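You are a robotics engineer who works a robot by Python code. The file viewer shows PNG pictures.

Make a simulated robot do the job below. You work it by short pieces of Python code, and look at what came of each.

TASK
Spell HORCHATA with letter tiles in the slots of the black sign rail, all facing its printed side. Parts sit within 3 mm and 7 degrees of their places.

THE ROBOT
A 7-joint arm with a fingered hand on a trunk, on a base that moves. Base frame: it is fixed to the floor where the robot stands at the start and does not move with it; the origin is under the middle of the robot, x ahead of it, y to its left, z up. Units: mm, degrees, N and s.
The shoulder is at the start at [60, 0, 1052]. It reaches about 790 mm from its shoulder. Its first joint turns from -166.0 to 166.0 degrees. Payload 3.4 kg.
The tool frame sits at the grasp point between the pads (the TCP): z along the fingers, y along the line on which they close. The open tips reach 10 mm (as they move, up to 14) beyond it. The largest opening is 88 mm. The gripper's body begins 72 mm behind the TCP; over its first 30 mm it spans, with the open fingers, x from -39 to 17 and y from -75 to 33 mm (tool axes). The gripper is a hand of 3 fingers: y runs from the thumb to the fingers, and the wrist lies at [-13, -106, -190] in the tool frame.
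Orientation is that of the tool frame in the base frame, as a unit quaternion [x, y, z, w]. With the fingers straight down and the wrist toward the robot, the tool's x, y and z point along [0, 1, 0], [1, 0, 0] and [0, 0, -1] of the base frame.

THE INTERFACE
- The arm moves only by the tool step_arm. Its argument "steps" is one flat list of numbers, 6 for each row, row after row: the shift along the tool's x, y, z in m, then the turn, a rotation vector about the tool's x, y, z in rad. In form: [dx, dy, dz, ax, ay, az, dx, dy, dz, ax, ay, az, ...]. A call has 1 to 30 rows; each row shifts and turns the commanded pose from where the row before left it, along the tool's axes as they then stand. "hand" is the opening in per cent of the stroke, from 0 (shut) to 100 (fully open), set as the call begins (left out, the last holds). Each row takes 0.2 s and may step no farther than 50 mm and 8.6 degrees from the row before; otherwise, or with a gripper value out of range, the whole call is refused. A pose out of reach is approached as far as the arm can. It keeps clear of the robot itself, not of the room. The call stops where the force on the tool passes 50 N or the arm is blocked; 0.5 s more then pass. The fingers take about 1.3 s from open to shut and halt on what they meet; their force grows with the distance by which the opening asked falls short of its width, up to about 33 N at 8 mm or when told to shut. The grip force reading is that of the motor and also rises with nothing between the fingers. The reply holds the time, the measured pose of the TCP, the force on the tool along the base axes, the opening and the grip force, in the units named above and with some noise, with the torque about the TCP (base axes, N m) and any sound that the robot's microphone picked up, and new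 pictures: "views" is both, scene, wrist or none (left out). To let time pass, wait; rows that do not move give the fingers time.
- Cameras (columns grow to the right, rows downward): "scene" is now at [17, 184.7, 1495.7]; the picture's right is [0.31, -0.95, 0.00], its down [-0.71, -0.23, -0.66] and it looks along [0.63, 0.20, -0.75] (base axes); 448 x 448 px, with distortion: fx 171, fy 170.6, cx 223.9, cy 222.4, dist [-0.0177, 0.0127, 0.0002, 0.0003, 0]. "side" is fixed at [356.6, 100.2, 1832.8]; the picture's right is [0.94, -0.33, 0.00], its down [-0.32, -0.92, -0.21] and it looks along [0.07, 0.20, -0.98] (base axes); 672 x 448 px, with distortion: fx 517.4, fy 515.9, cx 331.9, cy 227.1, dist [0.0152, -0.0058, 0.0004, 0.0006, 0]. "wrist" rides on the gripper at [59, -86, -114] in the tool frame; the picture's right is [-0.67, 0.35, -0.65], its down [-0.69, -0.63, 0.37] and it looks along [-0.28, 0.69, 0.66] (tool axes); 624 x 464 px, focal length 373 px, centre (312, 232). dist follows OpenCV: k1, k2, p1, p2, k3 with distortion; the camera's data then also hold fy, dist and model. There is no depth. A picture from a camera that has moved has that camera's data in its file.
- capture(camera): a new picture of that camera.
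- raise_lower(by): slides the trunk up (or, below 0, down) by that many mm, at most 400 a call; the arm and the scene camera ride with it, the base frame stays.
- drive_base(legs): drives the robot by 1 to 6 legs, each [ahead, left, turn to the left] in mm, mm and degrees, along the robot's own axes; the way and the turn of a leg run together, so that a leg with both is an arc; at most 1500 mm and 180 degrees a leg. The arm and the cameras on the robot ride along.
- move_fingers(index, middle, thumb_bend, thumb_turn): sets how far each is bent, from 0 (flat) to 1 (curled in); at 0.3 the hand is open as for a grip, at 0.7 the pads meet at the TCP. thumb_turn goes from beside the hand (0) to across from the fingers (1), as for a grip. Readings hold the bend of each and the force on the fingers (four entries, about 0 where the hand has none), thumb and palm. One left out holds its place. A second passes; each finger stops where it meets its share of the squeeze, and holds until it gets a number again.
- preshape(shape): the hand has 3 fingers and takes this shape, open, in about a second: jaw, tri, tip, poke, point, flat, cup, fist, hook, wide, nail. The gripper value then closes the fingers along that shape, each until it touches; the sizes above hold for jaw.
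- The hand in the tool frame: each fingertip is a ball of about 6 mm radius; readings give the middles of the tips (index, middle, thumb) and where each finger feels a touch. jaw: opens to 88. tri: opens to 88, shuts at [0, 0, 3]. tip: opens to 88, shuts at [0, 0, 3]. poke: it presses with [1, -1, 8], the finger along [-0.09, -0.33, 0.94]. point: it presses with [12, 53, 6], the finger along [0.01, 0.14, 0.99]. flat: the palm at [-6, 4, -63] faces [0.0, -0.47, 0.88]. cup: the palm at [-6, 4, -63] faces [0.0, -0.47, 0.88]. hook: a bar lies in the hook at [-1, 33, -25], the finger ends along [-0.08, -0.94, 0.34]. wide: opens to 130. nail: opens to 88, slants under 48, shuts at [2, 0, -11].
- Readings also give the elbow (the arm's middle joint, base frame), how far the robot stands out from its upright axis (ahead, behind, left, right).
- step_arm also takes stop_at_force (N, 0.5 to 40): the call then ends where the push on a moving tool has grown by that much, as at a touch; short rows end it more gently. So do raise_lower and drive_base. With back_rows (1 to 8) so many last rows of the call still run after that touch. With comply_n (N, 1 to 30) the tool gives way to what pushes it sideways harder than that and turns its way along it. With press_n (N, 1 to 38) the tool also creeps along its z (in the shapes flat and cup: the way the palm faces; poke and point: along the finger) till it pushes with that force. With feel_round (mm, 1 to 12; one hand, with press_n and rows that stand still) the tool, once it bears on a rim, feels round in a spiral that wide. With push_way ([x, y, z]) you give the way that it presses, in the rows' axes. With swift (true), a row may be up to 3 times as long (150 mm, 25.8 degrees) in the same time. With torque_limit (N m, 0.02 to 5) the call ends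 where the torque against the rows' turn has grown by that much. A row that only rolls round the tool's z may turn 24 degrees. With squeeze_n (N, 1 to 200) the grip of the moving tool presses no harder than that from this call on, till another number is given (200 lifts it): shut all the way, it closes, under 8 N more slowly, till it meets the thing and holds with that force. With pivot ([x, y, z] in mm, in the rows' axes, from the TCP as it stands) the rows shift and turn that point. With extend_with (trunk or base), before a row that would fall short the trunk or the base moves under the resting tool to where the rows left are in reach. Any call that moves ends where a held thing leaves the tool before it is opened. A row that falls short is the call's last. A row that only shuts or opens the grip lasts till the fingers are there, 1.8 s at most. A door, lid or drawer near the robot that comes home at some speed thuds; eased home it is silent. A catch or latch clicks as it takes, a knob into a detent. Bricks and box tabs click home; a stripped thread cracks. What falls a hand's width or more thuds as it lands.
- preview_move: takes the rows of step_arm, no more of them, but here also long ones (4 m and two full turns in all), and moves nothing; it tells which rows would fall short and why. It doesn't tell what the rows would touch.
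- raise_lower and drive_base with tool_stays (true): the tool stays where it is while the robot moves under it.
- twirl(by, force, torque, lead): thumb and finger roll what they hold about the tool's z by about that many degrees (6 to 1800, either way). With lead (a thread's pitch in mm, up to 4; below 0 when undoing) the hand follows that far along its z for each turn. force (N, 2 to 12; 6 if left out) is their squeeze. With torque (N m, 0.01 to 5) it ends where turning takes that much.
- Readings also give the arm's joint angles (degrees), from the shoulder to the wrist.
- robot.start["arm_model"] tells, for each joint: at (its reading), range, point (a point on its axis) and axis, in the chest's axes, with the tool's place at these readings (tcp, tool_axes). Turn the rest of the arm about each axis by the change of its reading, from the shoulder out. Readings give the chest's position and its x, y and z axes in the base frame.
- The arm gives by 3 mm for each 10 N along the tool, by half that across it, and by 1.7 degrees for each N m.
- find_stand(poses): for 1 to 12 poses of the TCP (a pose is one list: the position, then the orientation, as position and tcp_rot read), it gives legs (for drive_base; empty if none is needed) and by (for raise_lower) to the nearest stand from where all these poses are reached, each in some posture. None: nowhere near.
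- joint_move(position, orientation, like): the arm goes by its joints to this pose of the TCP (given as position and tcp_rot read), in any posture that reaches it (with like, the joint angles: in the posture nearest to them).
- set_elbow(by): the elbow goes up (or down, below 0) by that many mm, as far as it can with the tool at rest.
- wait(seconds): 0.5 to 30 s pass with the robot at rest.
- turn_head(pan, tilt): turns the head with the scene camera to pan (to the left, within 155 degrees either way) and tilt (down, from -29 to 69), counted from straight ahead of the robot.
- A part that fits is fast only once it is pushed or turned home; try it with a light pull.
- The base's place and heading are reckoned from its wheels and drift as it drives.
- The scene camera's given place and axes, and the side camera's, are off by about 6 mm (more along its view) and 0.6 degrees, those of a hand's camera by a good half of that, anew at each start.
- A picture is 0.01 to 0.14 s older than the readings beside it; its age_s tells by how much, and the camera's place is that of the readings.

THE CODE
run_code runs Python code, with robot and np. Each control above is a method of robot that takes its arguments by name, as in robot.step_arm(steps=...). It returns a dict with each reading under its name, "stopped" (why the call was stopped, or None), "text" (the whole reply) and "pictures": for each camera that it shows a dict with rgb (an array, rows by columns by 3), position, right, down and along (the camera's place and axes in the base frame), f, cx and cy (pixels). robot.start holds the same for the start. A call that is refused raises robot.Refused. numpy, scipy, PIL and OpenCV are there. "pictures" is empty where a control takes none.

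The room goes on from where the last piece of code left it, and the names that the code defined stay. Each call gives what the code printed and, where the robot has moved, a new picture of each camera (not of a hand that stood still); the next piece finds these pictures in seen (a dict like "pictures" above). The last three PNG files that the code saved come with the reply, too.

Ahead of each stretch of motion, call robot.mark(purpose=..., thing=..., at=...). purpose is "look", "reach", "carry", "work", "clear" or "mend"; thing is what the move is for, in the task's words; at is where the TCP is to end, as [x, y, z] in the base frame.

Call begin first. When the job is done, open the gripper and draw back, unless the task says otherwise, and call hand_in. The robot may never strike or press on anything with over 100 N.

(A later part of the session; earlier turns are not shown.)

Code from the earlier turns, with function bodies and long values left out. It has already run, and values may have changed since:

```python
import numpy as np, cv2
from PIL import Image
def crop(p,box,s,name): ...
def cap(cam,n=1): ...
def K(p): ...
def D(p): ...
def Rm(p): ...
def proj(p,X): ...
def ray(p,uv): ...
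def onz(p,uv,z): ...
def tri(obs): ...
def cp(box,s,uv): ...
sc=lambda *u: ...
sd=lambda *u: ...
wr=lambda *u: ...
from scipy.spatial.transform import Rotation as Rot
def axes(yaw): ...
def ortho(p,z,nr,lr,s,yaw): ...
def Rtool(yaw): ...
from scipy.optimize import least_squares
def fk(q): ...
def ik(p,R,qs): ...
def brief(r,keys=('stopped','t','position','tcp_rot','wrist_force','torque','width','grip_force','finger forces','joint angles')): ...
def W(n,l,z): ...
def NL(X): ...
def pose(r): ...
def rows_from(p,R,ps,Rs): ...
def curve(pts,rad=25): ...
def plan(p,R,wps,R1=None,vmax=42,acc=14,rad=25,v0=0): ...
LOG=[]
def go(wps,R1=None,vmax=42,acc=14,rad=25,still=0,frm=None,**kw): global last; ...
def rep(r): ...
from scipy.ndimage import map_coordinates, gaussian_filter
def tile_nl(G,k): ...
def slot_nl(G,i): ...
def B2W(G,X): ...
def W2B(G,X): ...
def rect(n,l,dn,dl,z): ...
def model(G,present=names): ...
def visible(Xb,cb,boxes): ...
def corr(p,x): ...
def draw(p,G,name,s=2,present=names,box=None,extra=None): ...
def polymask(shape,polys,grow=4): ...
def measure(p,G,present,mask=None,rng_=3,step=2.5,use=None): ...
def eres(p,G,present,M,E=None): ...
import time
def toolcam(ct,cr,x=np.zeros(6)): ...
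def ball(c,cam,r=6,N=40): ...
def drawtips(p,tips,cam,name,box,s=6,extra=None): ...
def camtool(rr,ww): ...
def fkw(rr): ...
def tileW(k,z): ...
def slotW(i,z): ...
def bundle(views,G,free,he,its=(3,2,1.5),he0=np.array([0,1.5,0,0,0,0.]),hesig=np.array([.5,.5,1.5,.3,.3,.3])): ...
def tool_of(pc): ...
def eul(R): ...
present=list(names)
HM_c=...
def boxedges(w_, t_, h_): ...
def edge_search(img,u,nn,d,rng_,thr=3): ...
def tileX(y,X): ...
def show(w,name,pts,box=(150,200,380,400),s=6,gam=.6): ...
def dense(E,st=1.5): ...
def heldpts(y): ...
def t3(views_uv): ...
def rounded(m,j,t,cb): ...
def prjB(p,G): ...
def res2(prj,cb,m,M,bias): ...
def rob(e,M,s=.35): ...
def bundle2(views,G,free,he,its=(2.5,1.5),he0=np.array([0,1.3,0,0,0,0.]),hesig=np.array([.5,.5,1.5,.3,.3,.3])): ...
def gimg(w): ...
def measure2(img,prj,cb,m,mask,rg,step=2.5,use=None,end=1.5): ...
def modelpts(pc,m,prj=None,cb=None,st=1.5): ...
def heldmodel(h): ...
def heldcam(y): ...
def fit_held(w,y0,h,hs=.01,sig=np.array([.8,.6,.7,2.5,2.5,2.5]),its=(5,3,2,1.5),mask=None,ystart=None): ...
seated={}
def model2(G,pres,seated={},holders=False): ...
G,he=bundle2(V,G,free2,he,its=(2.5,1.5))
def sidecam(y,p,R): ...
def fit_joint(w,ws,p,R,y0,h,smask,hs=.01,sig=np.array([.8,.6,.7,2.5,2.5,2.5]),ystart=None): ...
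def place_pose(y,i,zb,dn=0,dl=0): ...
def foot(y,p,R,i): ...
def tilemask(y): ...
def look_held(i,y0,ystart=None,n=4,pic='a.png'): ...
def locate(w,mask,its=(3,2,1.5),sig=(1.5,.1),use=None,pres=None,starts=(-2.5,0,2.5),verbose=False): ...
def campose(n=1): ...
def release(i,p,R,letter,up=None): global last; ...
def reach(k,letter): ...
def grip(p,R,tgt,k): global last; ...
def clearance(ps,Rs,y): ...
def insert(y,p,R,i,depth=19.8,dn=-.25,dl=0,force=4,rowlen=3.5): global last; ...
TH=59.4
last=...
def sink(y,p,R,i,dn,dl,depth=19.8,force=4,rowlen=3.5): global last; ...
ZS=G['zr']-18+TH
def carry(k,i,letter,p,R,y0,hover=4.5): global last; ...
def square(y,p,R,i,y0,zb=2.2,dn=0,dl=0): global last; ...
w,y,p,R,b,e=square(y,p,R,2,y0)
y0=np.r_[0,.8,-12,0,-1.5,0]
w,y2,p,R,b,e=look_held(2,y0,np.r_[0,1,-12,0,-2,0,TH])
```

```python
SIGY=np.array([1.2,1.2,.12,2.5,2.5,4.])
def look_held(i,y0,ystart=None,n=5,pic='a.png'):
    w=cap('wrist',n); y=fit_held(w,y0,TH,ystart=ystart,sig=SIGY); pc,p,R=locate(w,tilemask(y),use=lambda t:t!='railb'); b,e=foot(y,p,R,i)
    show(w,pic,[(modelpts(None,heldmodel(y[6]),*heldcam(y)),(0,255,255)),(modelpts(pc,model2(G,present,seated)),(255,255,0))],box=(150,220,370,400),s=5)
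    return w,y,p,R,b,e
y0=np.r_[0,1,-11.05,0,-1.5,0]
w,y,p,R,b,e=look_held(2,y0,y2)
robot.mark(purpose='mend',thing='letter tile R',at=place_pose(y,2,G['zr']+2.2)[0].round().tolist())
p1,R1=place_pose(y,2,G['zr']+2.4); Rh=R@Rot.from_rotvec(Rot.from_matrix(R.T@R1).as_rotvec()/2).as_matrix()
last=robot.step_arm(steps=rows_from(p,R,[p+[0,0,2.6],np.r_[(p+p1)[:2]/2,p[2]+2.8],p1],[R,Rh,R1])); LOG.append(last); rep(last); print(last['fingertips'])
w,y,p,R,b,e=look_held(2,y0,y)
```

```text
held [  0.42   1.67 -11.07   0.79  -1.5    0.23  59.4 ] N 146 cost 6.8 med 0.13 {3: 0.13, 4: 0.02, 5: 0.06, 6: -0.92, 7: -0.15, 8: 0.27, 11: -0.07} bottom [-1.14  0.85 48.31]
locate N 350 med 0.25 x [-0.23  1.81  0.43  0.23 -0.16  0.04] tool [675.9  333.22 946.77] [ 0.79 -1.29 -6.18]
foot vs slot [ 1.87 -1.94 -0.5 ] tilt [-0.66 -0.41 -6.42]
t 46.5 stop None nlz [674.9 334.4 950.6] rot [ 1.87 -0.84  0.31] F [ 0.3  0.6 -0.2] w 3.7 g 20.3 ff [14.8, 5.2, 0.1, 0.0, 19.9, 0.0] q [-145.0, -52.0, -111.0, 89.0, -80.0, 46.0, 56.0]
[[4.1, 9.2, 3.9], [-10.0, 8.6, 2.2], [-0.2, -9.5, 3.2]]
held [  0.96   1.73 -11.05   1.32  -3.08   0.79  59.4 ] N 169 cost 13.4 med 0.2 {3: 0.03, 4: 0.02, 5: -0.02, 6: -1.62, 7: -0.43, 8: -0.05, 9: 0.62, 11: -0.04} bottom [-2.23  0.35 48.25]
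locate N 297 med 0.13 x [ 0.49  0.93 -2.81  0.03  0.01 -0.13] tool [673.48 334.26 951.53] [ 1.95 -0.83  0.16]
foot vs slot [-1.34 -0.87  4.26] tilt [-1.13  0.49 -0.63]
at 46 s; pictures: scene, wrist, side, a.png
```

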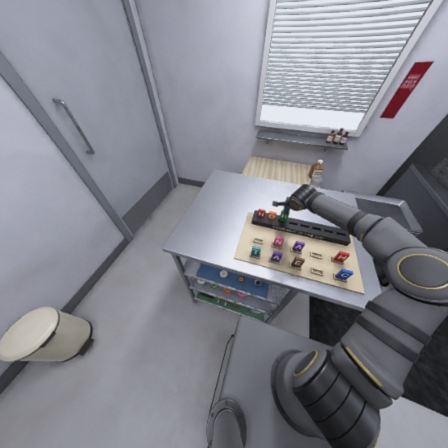

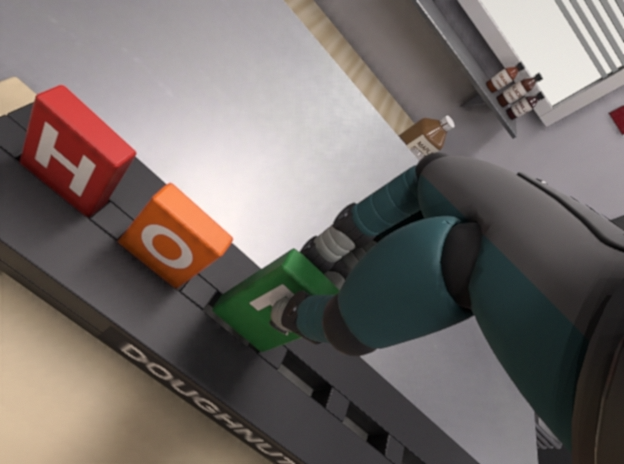

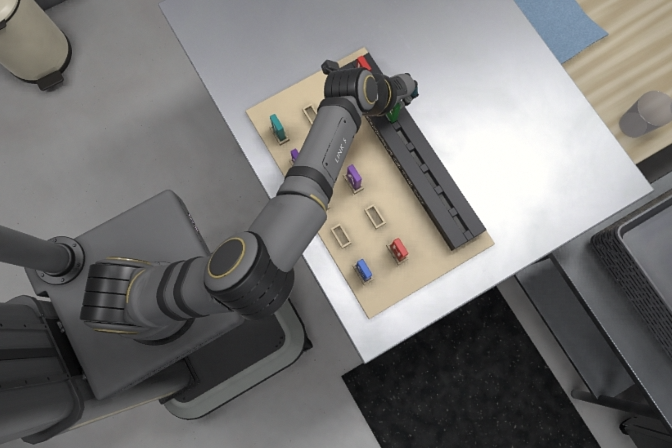

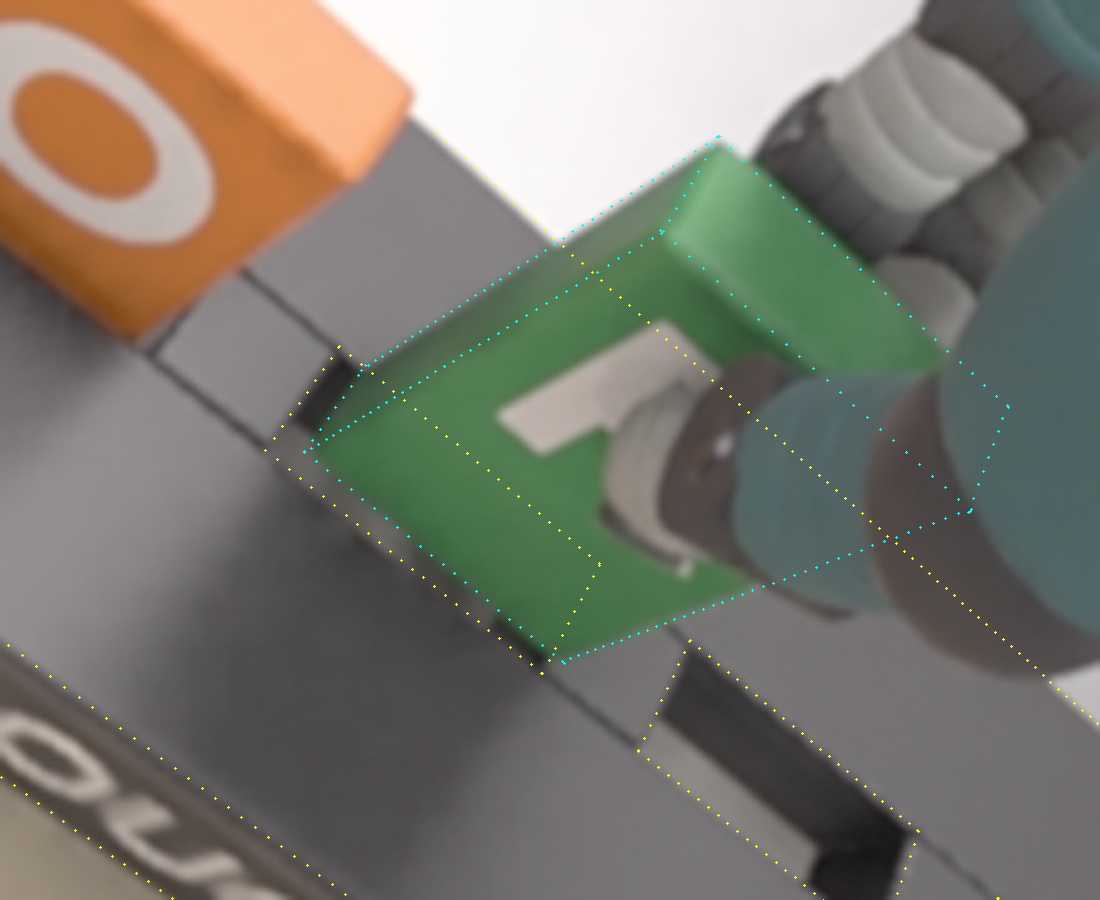

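```python
CLOSE=[(w,y.copy(),list(present),dict(seated),last)]
def edge_report(w,pc,mask):
    m=model2(G,present,seated); M=measure2(gimg(w),prjB(pc,G),W2B(G,pc['position']),m,mask,2.5,step=2)
    e=res2(prjB(pc,G),W2B(G,pc['position']),m,M,G['bw'])
    for j in sorted(set(M[:,0].astype(int))):
        k=M[:,0]==j; print(m['tags'][j],j%4,k.sum(),np.round(np.percentile(e[k],[20,50,80]),2),'sgn',M[k,6].mean().round(1))
    return M
pc,p,R=locate(w,tilemask(y),use=lambda t:t!='railb',verbose=True)
M=edge_report(w,pc,tilemask(y))
show(w,'a.png',[(modelpts(pc,model2(G,present,seated)),(255,255,0)),(M[:,2:4],(255,0,0))],box=(0,80,440,464),s=3)
print(w['position'],seen['wrist']['position'])
```

```text
-2.5 306.7 [ 0.49  0.93 -2.81  0.03  0.01 -0.13]
0 304.7 [ 0.5   1.14 -2.56  0.01 -0.   -0.13]
2.5 181.9 [-1.86 -0.43 -0.4   0.07 -0.08 -0.16]
locate N 297 med 0.13 x [ 0.49  0.93 -2.81  0.03  0.01 -0.13] tool [673.48 334.26 951.53] [ 1.95 -0.83  0.16]
rail 0 77 [-0.03  0.21  0.33] sgn -0.2
rail 2 71 [-0.04 -0.01  0.04] sgn 0.4
rail 3 4 [-1.79 -0.95  0.52] sgn 0.0
railb 0 75 [-1.51 -1.12 -0.86] sgn 0.4
s3 0 28 [-0.61 -0.11 -0.04] sgn 0.1
s3 1 9 [0.36 0.53 0.6 ] sgn 0.5
s3 2 26 [-0.16 -0.02  0.09] sgn 0.4
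s3 3 8 [-0.12 -0.03  0.48] sgn 0.2
s4 0 21 [-0.46 -0.33 -0.02] sgn 0.2
s4 1 9 [0.38 0.67 0.84] sgn 0.4
s4 2 24 [-0.22 -0.03  0.08] sgn 0.4
s4 3 9 [0.08 0.21 0.3 ] sgn 0.3
s5 2 10 [-0.4  -0.26 -0.09] sgn 0.3
s5 3 6 [0.06 0.16 0.31] sgn 0.3
[ 500.2  497.  1064.2] [ 500.2  497.  1064.2]
at 46 s; pictures: a.png
```

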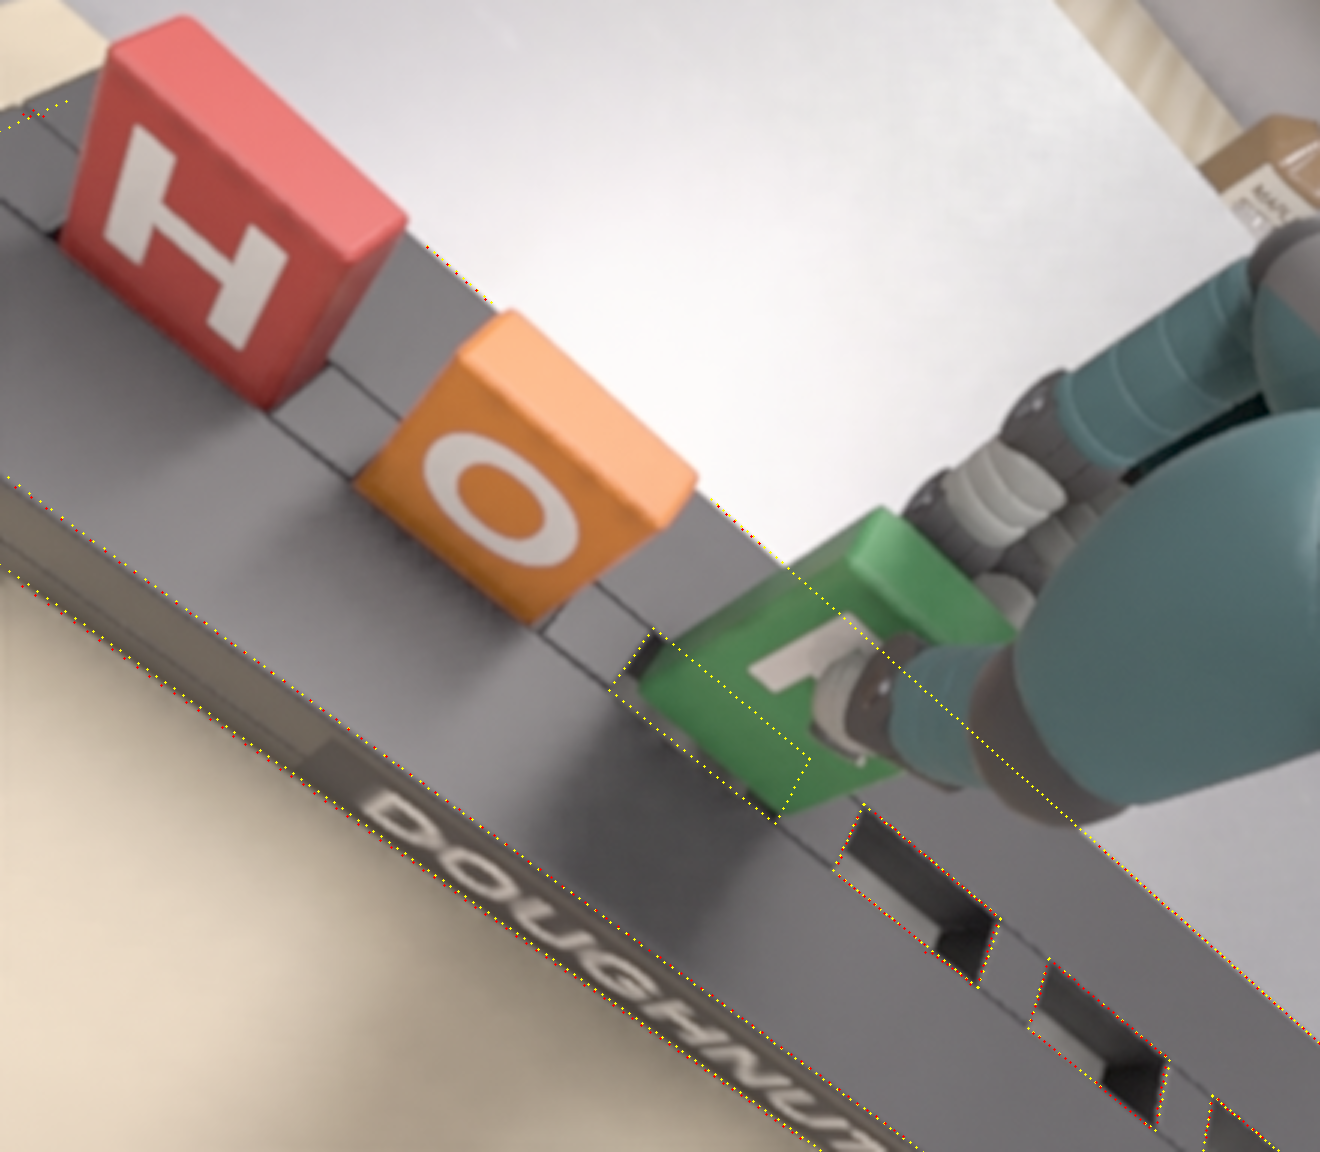

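```python
import os
fs=sorted(os.listdir('.')); print(len(fs),fs[:12],fs[-12:])
```

```text
10 ['.link', '.mark', '.new', '.shown', 'a.png', 'b.png', 'c.png', 'now.json', 'pics', 'printed.txt'] ['.link', '.mark', '.new', '.shown', 'a.png', 'b.png', 'c.png', 'now.json', 'pics', 'printed.txt']
at 46 s; pictures: none, as the robot has not moved
```

```python
fs=sorted(os.listdir('pics')); print(len(fs),fs[:8],fs[-25:])
f=[x for x in fs if 'wrist' in x and x.endswith('png')]
if f: im=Image.open('pics/'+f[-1]); print(f[-1],im.size,im.info)
```

```text
458 ['000_scene.json', '000_scene.png', '000_side.json', '000_side.png', '000_wrist.json', '000_wrist.png', '001_scene.json', '001_scene.png'] ['194_wrist.png', '195_wrist.json', '195_wrist.png', '196_wrist.json', '196_wrist.png', '197_wrist.json', '197_wrist.png', '198_wrist.json', '198_wrist.png', '200_wrist.json', '200_wrist.png', '201_wrist.json', '201_wrist.png', '202_wrist.json', '202_wrist.png', '203_wrist.json', '203_wrist.png', '204_wrist.json', '204_wrist.png', '205_scene.json', '205_scene.png', '205_side.json', '205_side.png', '205_wrist.json', '205_wrist.png']
205_wrist.png (624, 464) {}
at 46 s; pictures: none, as the robot has not moved
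```

```python
import json
def groups():
    out=[]
    for f in sorted(x for x in os.listdir('pics') if x.endswith('_wrist.png')):
        j=json.load(open('pics/'+f[:-3]+'json'))
        if not out: print(j)
        c=j.get('camera',j); key=tuple(np.ravel(c['position']))+tuple(np.ravel(c['right']))
        if out and out[-1]['key']==key: out[-1]['files'].append(f)
        else: out.append(dict(key=key,c=c,files=[f]))
    return out
GR=groups()
for i,g in enumerate(GR):
    c=g['c']; pcx=dict(position=np.array(c['position']),right=np.array(c['right']),down=np.array(c['down']),along=np.array(c['along']))
    p_,R_=tool_of(corr(pcx,he)); print(i,g['files'][0],len(g['files']),W2B(G,p_).round(1),eul(R_).round(2))
```

```text
{'position': [34.7, 388.1, 1244.6], 'right': [0.3472, -0.6685, 0.6577], 'down': [-0.6275, -0.6867, -0.3669], 'along': [0.6969, -0.2854, -0.658], 'f': 373.4, 'cx': 312.0, 'cy': 232.0, 'age_s': 0.111}
0 000_wrist.png 11 [ 183.3  299.3 1131.2] [ -0.17  -0.14 -11.27]
1 041_wrist.png 8 [ 187.1  567.4 1131.1] [-0.18 -0.06 -0.45]
2 051_wrist.png 11 [ 402.6  281.1 1033.5] [-0.28  0.16 -0.15]
3 069_wrist.png 7 [475.8 184.6 954.3] [ 0.14  0.08 -0.09]
4 077_wrist.png 4 [477.3 182.3 918. ] [ 0.17  0.05 -0.03]
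5 082_wrist.png 5 [476.  182.  915.8] [ 0.18  0.04 -0.02]
6 088_wrist.png 6 [673.1 432.5 956. ] [ 0.03 -0.08 -0.04]
7 103_wrist.png 5 [676.9 436.2 947.6] [ 2.43 -0.77 -2.6 ]
8 109_wrist.png 5 [677.1 436.8 928.8] [ 2.58 -1.16 -3.04]
9 115_wrist.png 4 [676.  435.8 928.4] [ 2.59 -1.28 -3.06]
10 120_wrist.png 3 [677.4 435.5 961.6] [ 2.43 -1.28 -3.16]
11 124_wrist.png 4 [551.2 181.4 915.9] [0.3  0.08 0.23]
12 129_wrist.png 2 [552.4 179.7 915.9] [ 0.23  0.07 -0.03]
13 132_wrist.png 5 [674.  385.2 953. ] [ 2.32 -0.97 -2.78]
14 138_wrist.png 8 [677.2 385.6 944.4] [ 1.68  0.56 -2.14]
15 147_wrist.png 5 [676.2 385.9 947.8] [-0.05  1.1  -1.77]
16 153_wrist.png 5 [679.4 384.6 947.8] [-1.02 -0.15 -0.16]
17 159_wrist.png 4 [677.2 385.8 928.1] [-1.02 -0.05 -0.11]
18 164_wrist.png 1 [678.7 384.6 962. ] [-1.04 -0.15 -0.31]
19 166_wrist.png 4 [550.8 421.  917.4] [-0.08  0.06 -0.11]
20 171_wrist.png 2 [551.5 419.4 917.9] [-0.21  0.06 -0.07]
21 174_wrist.png 5 [676.1 335.7 950.1] [ 2.08 -0.36 -1.99]
22 180_wrist.png 5 [676.5 334.4 947.9] [ 0.96 -1.23 -6.04]
23 186_wrist.png 13 [677.3 334.9 947.8] [ 0.99 -1.35 -6.  ]
24 200_wrist.png 6 [676.  334.5 949.8] [ 1.86 -0.83  0.27]
at 46 s; pictures: none, as the robot has not moved
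```

```python
def loadg(g):
    c=g['c']; w={k:(np.array(v) if isinstance(v,list) else v) for k,v in c.items()}
    w['f32']=np.mean([np.array(Image.open('pics/'+f).convert('RGB'),np.float32) for f in g['files']],0); w['rgb']=(w['f32']+.5).astype(np.uint8); return w
WG=[loadg(g) for g in GR]
# rectified rail top and front from some close views
def rect_top(w,pc,lr=(150,480),s=4):
    ns=np.arange(G['nr']+42,G['nr']-42,-1/s); ls=np.arange(lr[1],lr[0],-1/s)
    X=np.stack(np.broadcast_arrays(ns[:,None],ls[None,:],G['zr']),-1)
    uv=proj(pc,B2W(G,X).reshape(-1,3)).reshape(len(ns),len(ls),2).astype(np.float32)
    im=cv2.remap((255*(w['f32']/255)**.6).astype(np.uint8),uv[...,0],uv[...,1],cv2.INTER_CUBIC)
    for a,b in model2(G,[],{})['E']:
        if abs(a[2]-G['zr'])<.1:
            for X in np.linspace(a,b,int(np.linalg.norm(b-a)/2)+2): cv2.circle(im,(int(round((lr[1]-X[1])*s)),int(round((G['nr']+42-X[0])*s))),1,(255,255,0),-1)
    return im
ims=[]
for i in (22,23,24):
    pc,p_,R_=locate(WG[i],tilemask(y),use=lambda t:t!='railb'); ims.append(rect_top(WG[i],pc))
Image.fromarray(np.vstack(ims)).save('a.png')
```

```text
locate N 347 med 0.26 x [-0.47  0.    0.1   0.18 -0.17  0.04] tool [676.18 334.11 947.65] [ 0.76 -1.2  -6.2 ]
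locate N 349 med 0.24 x [-0.23  1.75  0.36  0.23 -0.15  0.04] tool [675.88 333.28 946.83] [ 0.8  -1.28 -6.18]
locate N 299 med 0.13 x [ 0.49  0.96 -2.78  0.03  0.01 -0.13] tool [673.49 334.23 951.49] [ 1.95 -0.83  0.17]
at 46 s; pictures: a.png
```

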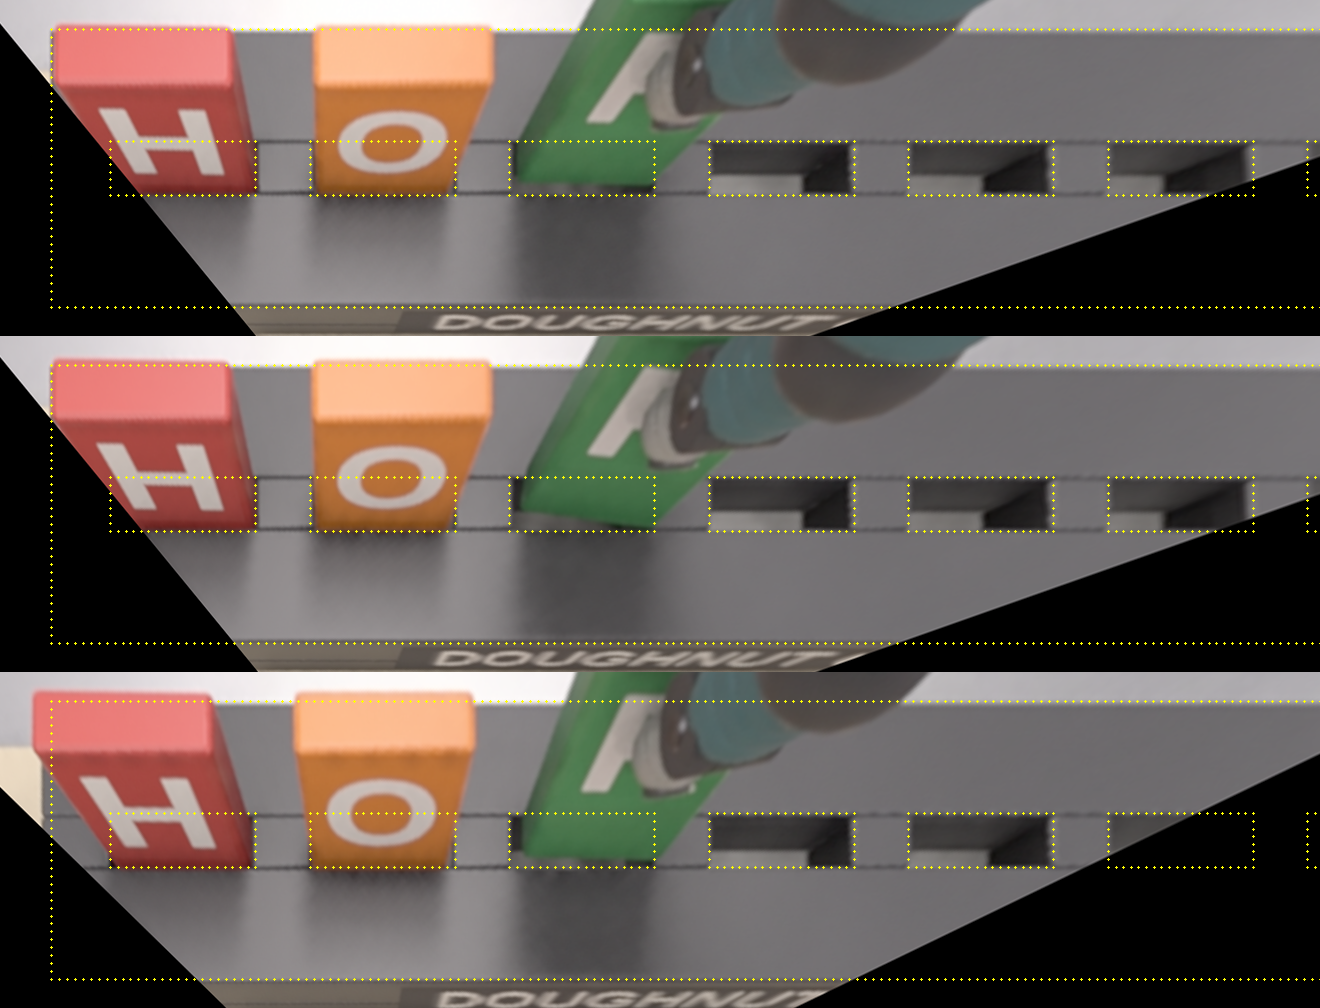

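```python
import matplotlib
print('mpl')
```

```text
Traceback (most recent call last):
  File "code48", line 2, in <module>
    import matplotlib
ModuleNotFoundError: No module named 'matplotlib'
at 46 s; pictures: none, as the robot has not moved
```

```python
def plot(curves,xr,name,yr=(0,160),W_=1400,H_=300):
    out=[]
    for cs in curves:
        im=np.full((H_,W_,3),255,np.uint8)
        for x in range(int(np.ceil(xr[0])),int(xr[1])+1):
            X=int((x-xr[0])/(xr[1]-xr[0])*W_); cv2.line(im,(X,0),(X,H_),(170,170,170) if x%5==0 else (235,235,235),1)
            if x%5==0: cv2.putText(im,str(x),(X+2,12),0,.4,(0,0,0))
        for (x,v),col in zip(cs,[(255,0,0),(0,150,0),(0,0,255),(200,0,200),(0,170,170),(0,0,0)]):
            cv2.polylines(im,[np.c_[(x-xr[0])/(xr[1]-xr[0])*W_,H_-(v-yr[0])/(yr[1]-yr[0])*H_].astype(np.int32)],False,col,1,cv2.LINE_AA)
        out.append(im)
    Image.fromarray(np.vstack(out)).save(name)
cur=[]
for i in (21,23,24):
    pc,p_,R_=locate(WG[i],tilemask(y),use=lambda t:t!='railb'); cs=[]; x=np.arange(-48,42,.1)
    for s in (0.5,1.5,2.5,3.5,4.5):
        l=G['lr']+(3.5-s)*G['sp']; X=np.stack(np.broadcast_arrays(G['nr']+x[:,None],l+np.linspace(-3,3,9)[None],G['zr']),-1)
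        u=proj(pc,B2W(G,X).reshape(-1,3)); cs.append((x,map_coordinates(WG[i]['f32'].mean(2),[u[:,1],u[:,0]],order=3).reshape(len(x),-1).mean(1)))
    cur.append(cs)
plot(cur,(-48,42),'a.png',yr=(20,140),H_=380)
```

```text
locate N 308 med 0.25 x [ 0.77  1.41  0.32  0.12 -0.15  0.11] tool [675.57 333.61 950.02] [ 1.86 -0.34 -2.05]
locate N 349 med 0.24 x [-0.23  1.75  0.36  0.23 -0.15  0.04] tool [675.88 333.28 946.83] [ 0.8  -1.28 -6.18]
locate N 299 med 0.13 x [ 0.49  0.96 -2.78  0.03  0.01 -0.13] tool [673.49 334.23 951.49] [ 1.95 -0.83  0.17]
at 46 s; pictures: a.png
```

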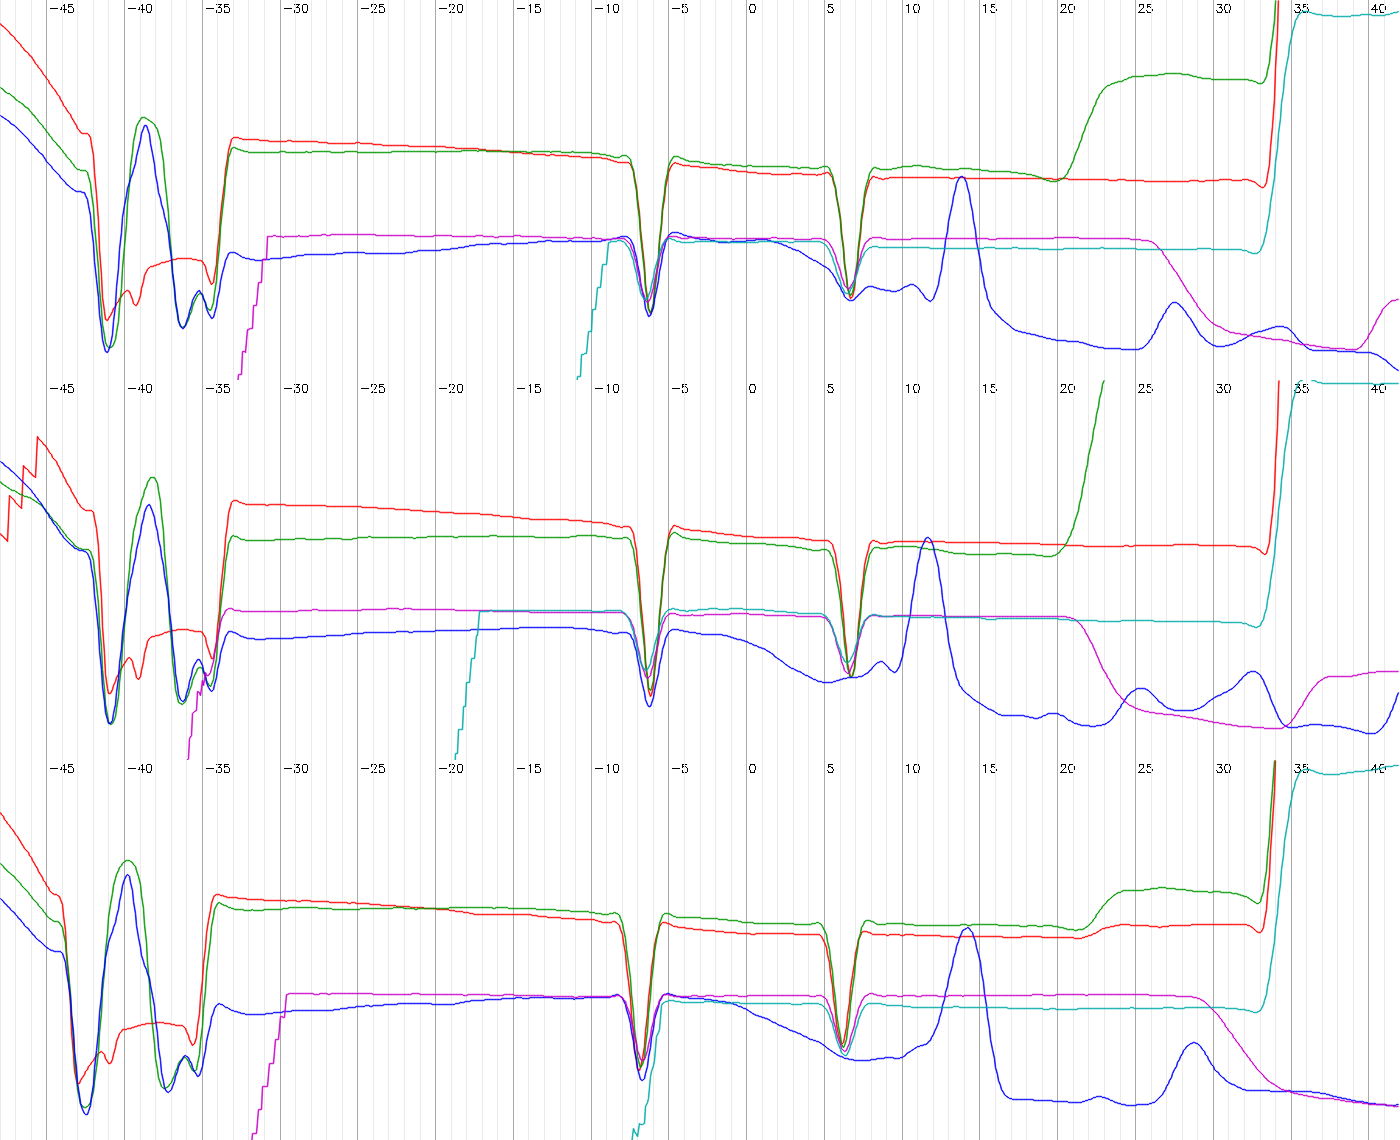

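```python
FP=dict(front=-34.7,back=34.3,sf=-6.35,sb=6.45,sL=17.6,sR=-17.6,f=373.4,k1=0.,sp=G['sp'])
def camF(w,x,F):
    q=corr(w,x+he); q['f']=F['f']; q['fy']=F['f']; q['dist']=np.array([F['k1'],0,0,0,0.]); return q
def featX(F,kind,a,s):
    # kind: line along l at n-offset, a = l ; cross edge of slot s, a = n-offset
    if kind in('sL','sR'): return np.array([G['nr']+a,G['lr']+(3.5-s)*F['sp']+F[kind],G['zr']])
    return np.array([G['nr']+F[kind],a,G['zr']])
def rail_meas(w,pc,mask,seat,F,rg):
    gray=w.setdefault('gray',gaussian_filter(w['f32'].mean(2),.5)); cb=W2B(G,pc['position']); prj=prjB(pc,G)
    bx=[(*slot_nl(G,s),G['tt']+6,G['tw']+5,G['zr']-1,ZS+2) for s in seat]
    C=[('front',l,0) for l in np.arange(G['lr']-204,G['lr']+204,2.)]+[('back',l,0) for l in np.arange(G['lr']-204,G['lr']+204,2.)]
    for s in range(-1,8):
        l=G['lr']+(3-s)*G['sp']
        C+=[(k,l+o,0) for k in('sf','sb') for o in(-3.5,-1.75,0,1.75,3.5)]
    for s in range(8):
        if s not in seat: C+=[(k,a,s) for k in('sL','sR') for a in (1,2,3,4)]
    X=np.array([featX(F,*c) for c in C]); ok=visible(X,cb,bx); out=[]
    for c,Xi,o in zip(C,X,ok):
        if not o: continue
        cr=c[0] in('sL','sR'); dv=np.array([0,1.,0]) if cr else np.array([1.,0,0]); av=np.array([1.,0,0]) if cr else np.array([0,1.,0])
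        r_=rg*(1.3 if cr else 1); t=np.arange(-r_-.5,r_+.51,.1); u=prj(Xi+t[:,None]*dv)
        if not(np.isfinite(u).all() and (u>2).all() and (u[:,0]<621).all() and (u[:,1]<461).all()): continue
        mid=len(t)//2; q=u[[mid-10,mid,mid+10]].astype(int)
        if mask[q[:,1],q[:,0]].any(): continue
        v=0
        for o_ in(-.5,0,.5):
            uu=prj(Xi+t[:,None]*dv+o_*av); v=v+map_coordinates(gray,[uu[:,1],uu[:,0]],order=1,mode='nearest')/3
        from scipy.ndimage import gaussian_filter1d as g1
        if c[0] in('sf','sb'): sc_=g1(v,3.5,order=2,mode='nearest')*100
        else:
            if c[0]=='back': v=np.log(v+10)*60
            sc_=g1(v,2.5,order=1,mode='nearest')*10*(-1 if c[0]=='sR' else 1)
        i=5+np.argmax(sc_[5:-5])
        if i<=5 or i>=len(t)-6 or sc_[i]<5: continue
        tt=t[i]+.05*(sc_[i-1]-sc_[i+1])/(sc_[i-1]-2*sc_[i]+sc_[i+1]); um,u2=prj(np.array([Xi+tt*dv,Xi+tt*dv+av])); d=(u2-um)/np.linalg.norm(u2-um)
        out.append((c,um,np.array([-d[1],d[0]])))
    return out
def rail_res(pc,F,ms):
    X=np.array([featX(F,*c) for c,_,_ in ms]); return ((proj(pc,B2W(G,X))-np.array([m[1] for m in ms]))*np.array([m[2] for m in ms])).sum(1)
def rail_w(ms): return np.array([{'front':.3,'back':.3,'sf':.7,'sb':.7}.get(m[0][0],.9) for m in ms])
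def robw(e,wt): e=e/.25; return np.sign(e)*np.sqrt(2*np.log1p(e*e/2))*wt
def locate_rail(w,mask,seat,F=None,quiet=False):
    F=FP if F is None else F; x=np.r_[Rm(w)@W(-1.2,-.5,0),0,0,0]
    for rg in(3,2,1.5):
        ms=rail_meas(w,camF(w,x,F),mask,seat,F,rg); wt=rail_w(ms)
        s=least_squares(lambda x:np.r_[x/np.repeat((1.5,.09),3),robw(rail_res(camF(w,x,F),F,ms)/(rg/1.5)**2,wt)],x,method='lm'); x=s.x
    pc=camF(w,x,F); e=rail_res(pc,F,ms); p,R=tool_of(pc); ks=np.array([m[0][0] for m in ms])
    if not quiet: print('rail N',len(ms),'med',np.median(abs(e)).round(2),'x',x.round(2),'tool',W2B(G,p).round(2),eul(R).round(2),{str(k):round(float(np.median(e[ks==k])),2) for k in sorted(set(ks))})
    return pc,p,R,x,ms
HM_tt=HM_c|polymask((464,624),[[(294,246),(216,290),(203,312),(260,356),(300,342),(345,290)]],3)
CV=[]
for i in (6,7,8,9,13,14,15,16,17,21,22,23,24):
    seat=[] if i<10 else [0] if i<20 else [0,1]
    print(i,end=' '); pc,p_,R_,x,ms=locate_rail(WG[i],HM_tt,seat); CV.append(dict(i=i,x=x,ms=ms,seat=seat))
```

```text
6 rail N 165 med 0.14 x [-0.15  0.05  0.96 -0.08  0.01  0.  ] tool [673.81 432.42 955.28] [ 0.06 -0.13  0.02] {'back': 0.09, 'front': -1.17, 'sL': -0.12, 'sR': 0.21, 'sb': -0.1, 'sf': 0.12}
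7 rail N 171 med 0.13 x [ 1.43  1.25 -3.1  -0.11  0.    0.18] tool [674.6  435.41 950.14] [ 2.35 -0.79 -2.41] {'back': 0.07, 'front': -0.86, 'sL': -0.12, 'sR': 0.21, 'sb': -0.17, 'sf': 0.16}
8 rail N 167 med 0.11 x [ 1.29  1.06 -3.29 -0.07  0.05  0.07] tool [674.61 436.33 931.34] [ 2.59 -1.16 -2.93] {'back': -0.04, 'front': -0.26, 'sL': -0.31, 'sR': 0.24, 'sb': -0.03, 'sf': 0.3}
9 rail N 165 med 0.09 x [ 0.69  0.28 -1.92 -0.1   0.06  0.1 ] tool [674.83 435.93 929.95] [ 2.6  -1.28 -2.91] {'back': -0.04, 'front': -0.3, 'sL': -0.28, 'sR': 0.27, 'sb': -0.07, 'sf': 0.37}
13 rail N 204 med 0.14 x [ 1.4   0.84 -2.6  -0.06  0.05  0.08] tool [672.15 384.63 955.23] [ 2.31 -0.96 -2.67] {'back': -0.06, 'front': -0.3, 'sL': -0.24, 'sR': 0.18, 'sb': -0.05, 'sf': 0.42}
14 rail N 201 med 0.16 x [ 0.45  0.55 -2.69 -0.06  0.07 -0.04] tool [675.22 385.95 946.26] [ 1.78  0.55 -2.1 ] {'back': 0.01, 'front': -0.74, 'sL': -0.2, 'sR': 0.14, 'sb': -0.08, 'sf': 0.27}
15 rail N 200 med 0.15 x [ 0.    0.88 -1.78 -0.04  0.11 -0.12] tool [674.38 386.15 948.55] [ 0.11  1.11 -1.79] {'back': -0.06, 'front': -0.36, 'sL': -0.23, 'sR': 0.14, 'sb': -0.05, 'sf': 0.37}
16 rail N 190 med 0.16 x [-0.08  1.31 -3.19 -0.06  0.09 -0.12] tool [676.34 385.   949.2 ] [-0.86 -0.16 -0.17] {'back': -0.01, 'front': -0.43, 'sL': -0.25, 'sR': 0.1, 'sb': -0.05, 'sf': 0.33}
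17 rail N 183 med 0.11 x [ 0.36  0.82 -2.61 -0.07  0.04  0.04] tool [675.14 385.94 929.78] [-0.99 -0.06 -0.02] {'back': 0.01, 'front': -0.19, 'sL': -0.27, 'sR': 0.28, 'sb': -0.09, 'sf': 0.39}
21 rail N 213 med 0.13 x [ 1.63  1.31 -2.78 -0.11  0.07  0.08] tool [674.04 334.74 952.48] [ 2.1  -0.37 -1.84] {'back': -0.02, 'front': -0.3, 'sL': -0.22, 'sR': 0.11, 'sb': -0.07, 'sf': 0.43}
22 rail N 234 med 0.13 x [ 0.5  -0.07 -3.05 -0.04  0.07 -0.01] tool [674.66 335.35 950.13] [ 1.02 -1.22 -6.  ] {'back': -0.04, 'front': -0.23, 'sL': -0.37, 'sR': 0.15, 'sb': -0.05, 'sf': 0.43}
23 rail N 239 med 0.12 x [ 0.56  1.55 -2.88  0.03  0.03  0.01] tool [674.31 334.61 949.35] [ 1.  -1.3 -6. ] {'back': -0.08, 'front': -0.14, 'sL': -0.61, 'sR': 0.2, 'sb': -0.06, 'sf': 0.46}
24 rail N 205 med 0.16 x [ 0.79  0.69 -3.15  0.04  0.   -0.17] tool [673.48 334.29 952.03] [ 1.97 -0.84  0.13] {'back': 0.02, 'front': -0.35, 'sL': -0.14, 'sR': 0.08, 'sb': -0.09, 'sf': 0.33}
at 46 s; pictures: none, as the robot has not moved
```

```python
def cal_rail(CV,F,free,its=2):
    F=dict(F)
    for it in range(its):
        for v in CV: v['ms']=rail_meas(WG[v['i']],camF(WG[v['i']],v['x'],F),HM_tt,v['seat'],F,1.8); v['wt']=rail_w(v['ms'])
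        def mk(z):
            f=dict(F); f.update(zip(free,z)); f['sf']=-f['sb']; f['sR']=-f['sL']; return f
        nf=len(free)
        def fun(z):
            f=mk(z[:nf]); c=z[nf:nf+3]; r=[c/3,[(f['f']-373.4)/3,f['k1']/.02]]
            for j,v in enumerate(CV):
                x=z[nf+3+6*j:nf+9+6*j]; r+=[(x[:3]-c)/.8,x[3:]/.08,robw(rail_res(camF(WG[v['i']],x,f),f,v['ms']),v['wt'])]
            return np.concatenate(r)
        s=least_squares(fun,np.r_[[F[k] for k in free],0,0,0,np.concatenate([v['x'] for v in CV])],x_scale='jac',max_nfev=12); z=s.x; F=mk(z[:nf])
        for j,v in enumerate(CV): v['x']=z[nf+3+6*j:nf+9+6*j]
    print('cost',round(s.cost,1),{k:round(float(x),3) for k,x in F.items()},z[nf:nf+3].round(2))
    for v in CV:
        pc=camF(WG[v['i']],v['x'],F); e=rail_res(pc,F,v['ms']); p_,R_=tool_of(pc); ks=np.array([m[0][0] for m in v['ms']])
        print(v['i'],np.median(abs(e)).round(2),v['x'].round(2),W2B(G,p_).round(2),{str(k):round(float(np.median(e[ks==k])),2) for k in sorted(set(ks))})
    return F
t0=time.time()
F1=cal_rail(CV,FP,['front','back','sb','sL']); print(time.time()-t0)
import copy
CV2=copy.deepcopy(CV); F2=cal_rail(CV2,F1,['front','back','sb','sL','f','k1'],its=1)
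```

```text
cost 103.9 {'front': -34.317, 'back': 34.166, 'sf': -6.479, 'sb': 6.479, 'sL': 17.447, 'sR': -17.447, 'f': 373.4, 'k1': 0.0, 'sp': 49.882} [ 0.52  1.03 -1.39]
6 0.07 [ 0.02  0.24  0.83 -0.11  0.03 -0.02] [673.69 432.32 955.38] {'back': 0.03, 'front': -0.11, 'sL': -0.04, 'sR': -0.12, 'sb': 0.04, 'sf': 0.01}
7 0.08 [ 1.31  1.38 -2.63 -0.07 -0.04  0.19] [674.76 435.14 949.74] {'back': 0.04, 'front': -0.02, 'sL': 0.04, 'sR': -0.04, 'sb': 0.01, 'sf': -0.06}
8 0.06 [ 1.17  1.29 -2.08 -0.   -0.04  0.08] [675.19 435.65 930.46] {'back': -0.0, 'front': 0.06, 'sL': -0.01, 'sR': 0.06, 'sb': 0.02, 'sf': -0.05}
9 0.06 [ 0.63  0.49 -0.84 -0.04 -0.01  0.1 ] [675.35 435.31 929.18] {'back': -0.02, 'front': 0.09, 'sL': -0.03, 'sR': 0.03, 'sb': 0.01, 'sf': 0.0}
13 0.07 [ 1.13  1.08 -1.33  0.01 -0.04  0.11] [672.72 384.   954.22] {'back': -0.05, 'front': 0.03, 'sL': 0.04, 'sR': -0.02, 'sb': 0.0, 'sf': 0.03}
14 0.06 [ 0.27  0.7  -1.97 -0.01  0.01 -0.04] [675.51 385.57 945.67] {'back': 0.01, 'front': -0.07, 'sL': 0.01, 'sR': -0.06, 'sb': 0.05, 'sf': 0.04}
15 0.06 [-0.17  1.11 -0.59  0.03  0.04 -0.1 ] [674.89 385.53 947.62] {'back': -0.03, 'front': 0.01, 'sL': 0.04, 'sR': -0.06, 'sb': 0.01, 'sf': -0.01}
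16 0.07 [-0.27  1.52 -2.02  0.01  0.04 -0.09] [676.87 384.4  948.29] {'back': 0.01, 'front': -0.02, 'sL': 0.01, 'sR': -0.04, 'sb': 0.02, 'sf': -0.02}
17 0.06 [ 0.3   1.16 -1.21 -0.   -0.02  0.07] [675.8  385.09 928.77] {'back': 0.04, 'front': 0.04, 'sL': -0.03, 'sR': 0.01, 'sb': -0.01, 'sf': -0.08}
21 0.05 [ 1.34  1.51 -1.49 -0.02 -0.03  0.11] [674.63 334.13 951.45] {'back': 0.0, 'front': -0.02, 'sL': 0.02, 'sR': -0.1, 'sb': -0.03, 'sf': 0.05}
22 0.06 [ 0.24  0.28 -1.61  0.01 -0.03  0.02] [675.27 334.54 949.01] {'back': -0.03, 'front': 0.02, 'sL': -0.11, 'sR': 0.07, 'sb': -0.0, 'sf': -0.01}
23 0.07 [ 0.37  1.9  -1.33  0.1  -0.04  0.04] [674.99 333.76 948.17] {'back': -0.06, 'front': 0.04, 'sL': -0.15, 'sR': 0.17, 'sb': -0.03, 'sf': 0.04}
24 0.07 [ 0.51  0.82 -1.94  0.14 -0.08 -0.13] [674.04 333.75 951.08] {'back': 0.02, 'front': 0.06, 'sL': 0.02, 'sR': -0.14, 'sb': -0.02, 'sf': -0.05}
40.18739867210388
cost 100.2 {'front': -34.269, 'back': 34.172, 'sf': -6.476, 'sb': 6.476, 'sL': 17.448, 'sR': -17.448, 'f': 372.039, 'k1': 0.003, 'sp': 49.882} [ 0.53  1.02 -0.92]
6 0.07 [ 0.03  0.25  1.36 -0.12  0.03 -0.03] [674.08 432.17 955.03] {'back': 0.04, 'front': -0.11, 'sL': -0.05, 'sR': -0.13, 'sb': 0.05, 'sf': -0.01}
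7 0.08 [ 1.31  1.35 -2.15 -0.08 -0.04  0.19] [675.12 435.02 949.43] {'back': 0.05, 'front': -0.01, 'sL': 0.03, 'sR': -0.05, 'sb': 0.01, 'sf': -0.04}
8 0.06 [ 1.14  1.23 -1.62  0.   -0.04  0.08] [675.54 435.56 930.16] {'back': -0.0, 'front': 0.07, 'sL': -0.01, 'sR': 0.06, 'sb': 0.03, 'sf': -0.04}
9 0.06 [ 0.6   0.43 -0.38 -0.04 -0.01  0.1 ] [675.7  435.22 928.88] {'back': -0.02, 'front': 0.07, 'sL': -0.03, 'sR': 0.03, 'sb': -0.0, 'sf': 0.02}
13 0.06 [ 1.13  1.08 -0.84 -0.   -0.03  0.12] [673.08 383.88 953.89] {'back': -0.05, 'front': 0.03, 'sL': 0.04, 'sR': -0.02, 'sb': 0.0, 'sf': 0.03}
14 0.05 [ 0.28  0.7  -1.48 -0.02  0.01 -0.03] [675.85 385.45 945.34] {'back': 0.01, 'front': -0.06, 'sL': 0.01, 'sR': -0.06, 'sb': 0.04, 'sf': 0.04}
15 0.06 [-0.17  1.11 -0.1   0.02  0.05 -0.1 ] [675.23 385.4  947.29] {'back': -0.03, 'front': 0.01, 'sL': 0.02, 'sR': -0.06, 'sb': 0.02, 'sf': -0.01}
16 0.06 [-0.25  1.53 -1.56  0.    0.05 -0.08] [677.21 384.28 947.99] {'back': 0.0, 'front': -0.03, 'sL': -0.0, 'sR': -0.05, 'sb': 0.03, 'sf': 0.0}
17 0.06 [ 0.28  1.13 -0.72 -0.   -0.02  0.08] [676.15 384.97 928.45] {'back': 0.02, 'front': 0.05, 'sL': -0.03, 'sR': 0.01, 'sb': -0.02, 'sf': -0.04}
21 0.05 [ 1.36  1.51 -1.04 -0.04 -0.01  0.11] [674.96 334.03 951.16] {'back': -0.01, 'front': -0.02, 'sL': 0.02, 'sR': -0.1, 'sb': -0.01, 'sf': 0.05}
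22 0.06 [ 0.27  0.28 -1.18  0.   -0.01  0.02] [675.59 334.42 948.73] {'back': -0.03, 'front': 0.0, 'sL': -0.12, 'sR': 0.09, 'sb': -0.02, 'sf': 0.02}
23 0.07 [ 0.43  1.95 -0.87  0.07 -0.01  0.05] [675.32 333.61 947.87] {'back': -0.06, 'front': 0.06, 'sL': -0.13, 'sR': 0.18, 'sb': -0.05, 'sf': 0.02}
24 0.06 [ 0.52  0.82 -1.45  0.13 -0.08 -0.12] [674.41 333.63 950.76] {'back': 0.01, 'front': 0.04, 'sL': 0.04, 'sR': -0.14, 'sb': -0.03, 'sf': -0.02}
at 46 s; pictures: none, as the robot has not moved
```

```python
FP=F1; TH=60.; ZS=G['zr']-18+TH
def analyse(w,i,y0,ystart,seat):
    y=fit_held(w,y0,TH,ystart=ystart,sig=SIGY); pc,p,R,x,ms=locate_rail(w,tilemask(y),seat); b,e=foot(y,p,R,i); return y,pc,p,R,b,e
for gi,i,zt,seat,ys,nm in [(7,0,-11.9,[],[-.35,1,-12,1,-2.4,-2.7],'H, went in touching'),(14,1,-12.1,[0],[-.46,0,-12.1,-1,0,-1.8],'O on rim'),(16,1,-12.1,[0],[0,0,-12,.2,.5,.2],'O, went in'),(22,2,-11,[0,1],[1,1.1,-11,1.4,-1,-6],'R, hit'),(23,2,-11,[0,1],[.4,1.6,-11,.8,-1.5,.2],'R on rim')]:
    print('---',nm); analyse(WG[gi],i,np.r_[0,.5,zt,0,-1.5,-2],np.r_[ys,TH],seat)
def look_held(i,y0,ystart=None,n=5,pic='a.png'):
    w=cap('wrist',n); y,pc,p,R,b,e=analyse(w,i,y0,ystart,list(seated))
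    show(w,pic,[(modelpts(None,heldmodel(y[6]),*heldcam(y)),(0,255,255)),(modelpts(pc,model2(G,present,seated)),(255,255,0))],box=(150,220,370,400),s=5)
    return w,y,p,R,b,e
print('--- now'); y0=np.r_[0,1,-11.0,0,-1.5,0]
w,y,p,R,b,e=look_held(2,y0,y,n=8)
```

```text
--- H, went in touching
held [ -0.32   1.32 -11.9    1.16  -2.53  -2.95  60.  ] N 162 cost 13.1 med 0.26 {3: -0.27, 4: 0.05, 5: -0.06, 6: 0.6, 7: -0.31, 8: -0.98, 11: 0.11} bottom [-3.    0.18 48.03]
rail N 175 med 0.07 x [ 1.36  1.37 -2.69 -0.07 -0.02  0.2 ] tool [674.74 435.16 949.79] [ 2.3  -0.78 -2.43] {'back': 0.03, 'front': -0.0, 'sL': 0.04, 'sR': -0.05, 'sb': -0.0, 'sf': -0.02}
foot vs slot [-0.39 -0.24  2.71] tilt [-0.23  0.37  0.53]
--- O on rim
held [ -0.47   0.07 -12.1   -0.95   0.03  -1.86  60.  ] N 159 cost 8.2 med 0.17 {3: 0.01, 4: -0.0, 5: 0.05, 6: 0.09, 7: 0.07, 8: -0.29, 11: 0.03} bottom [-0.42  1.06 47.89]
rail N 204 med 0.06 x [ 0.25  0.66 -1.98 -0.    0.   -0.03] tool [675.5  385.6  945.69] [ 1.71  0.55 -2.16] {'back': 0.01, 'front': -0.07, 'sL': 0.01, 'sR': -0.06, 'sb': 0.04, 'sf': 0.04}
foot vs slot [ 0.24  2.15 -1.18] tilt [ 1.73 -0.43 -0.31]
--- O, went in
held [  0.09  -0.22 -12.1   -0.08   0.3    0.31  60.  ] N 165 cost 10.3 med 0.19 {3: -0.39, 4: -0.03, 5: 0.07, 6: 0.26, 7: -0.12, 8: -0.15, 11: 0.04} bottom [ 0.41 -0.15 47.9 ]
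rail N 195 med 0.07 x [-0.31  1.59 -2.    0.    0.02 -0.09] tool [676.86 384.37 948.26] [-0.94 -0.16 -0.21] {'back': 0.01, 'front': -0.02, 'sL': 0.01, 'sR': -0.05, 'sb': 0.03, 'sf': -0.04}
foot vs slot [ 0.97 -0.43  1.38] tilt [-0.64 -0.23 -0.52]
--- R, hit
held [  0.71   1.88 -11.02   1.44  -1.21  -5.75  60.  ] N 156 cost 10.5 med 0.18 {3: 0.16, 4: -0.03, 5: 0.08, 6: -1.09, 7: -0.51, 8: 0.08, 9: 0.38, 11: -0.08} bottom [-0.64  0.44 48.94]
rail N 244 med 0.06 x [ 0.24  0.26 -1.59  0.02 -0.03  0.02] tool [675.28 334.53 949.  ] [ 0.91 -1.23 -6.06] {'back': -0.03, 'front': -0.01, 'sL': -0.05, 'sR': 0.05, 'sb': 0.0, 'sf': 0.0}
foot vs slot [0.87 0.03 1.09] tilt [-0.29  0.23 -0.31]
--- R on rim
held [  0.44   1.68 -11.03   0.46  -1.7    0.58  60.  ] N 155 cost 10.3 med 0.15 {3: 0.04, 4: -0.03, 5: 0.15, 6: -1.1, 7: -0.11, 8: -0.1, 11: -0.08} bottom [-1.34  1.19 48.94]
rail N 242 med 0.06 x [ 0.39  2.01 -1.24  0.08 -0.04  0.04] tool [675.01 333.67 948.09] [ 0.92 -1.31 -6.04] {'back': -0.04, 'front': 0.01, 'sL': -0.1, 'sR': 0.16, 'sb': -0.01, 'sf': 0.06}
foot vs slot [ 1.34 -1.61  0.19] tilt [-0.75 -0.76 -6.64]
--- now
held [  0.98   1.77 -11.01   1.02  -3.29   0.93  60.  ] N 167 cost 13.2 med 0.23 {3: 0.0, 4: 0.02, 5: 0.08, 6: -0.64, 7: -0.34, 8: 0.02, 9: 0.58, 11: -0.07} bottom [-2.46  0.68 48.88]
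rail N 204 med 0.07 x [ 0.49  0.82 -1.91  0.15 -0.09 -0.12] tool [674.06 333.72 951.05] [ 1.84 -0.82  0.06] {'back': 0.04, 'front': 0.02, 'sL': 0.03, 'sR': -0.15, 'sb': -0.03, 'sf': -0.05}
foot vs slot [-0.43 -1.71  3.16] tilt [-1.45  0.2  -0.88]
at 46 s; pictures: a.png
```

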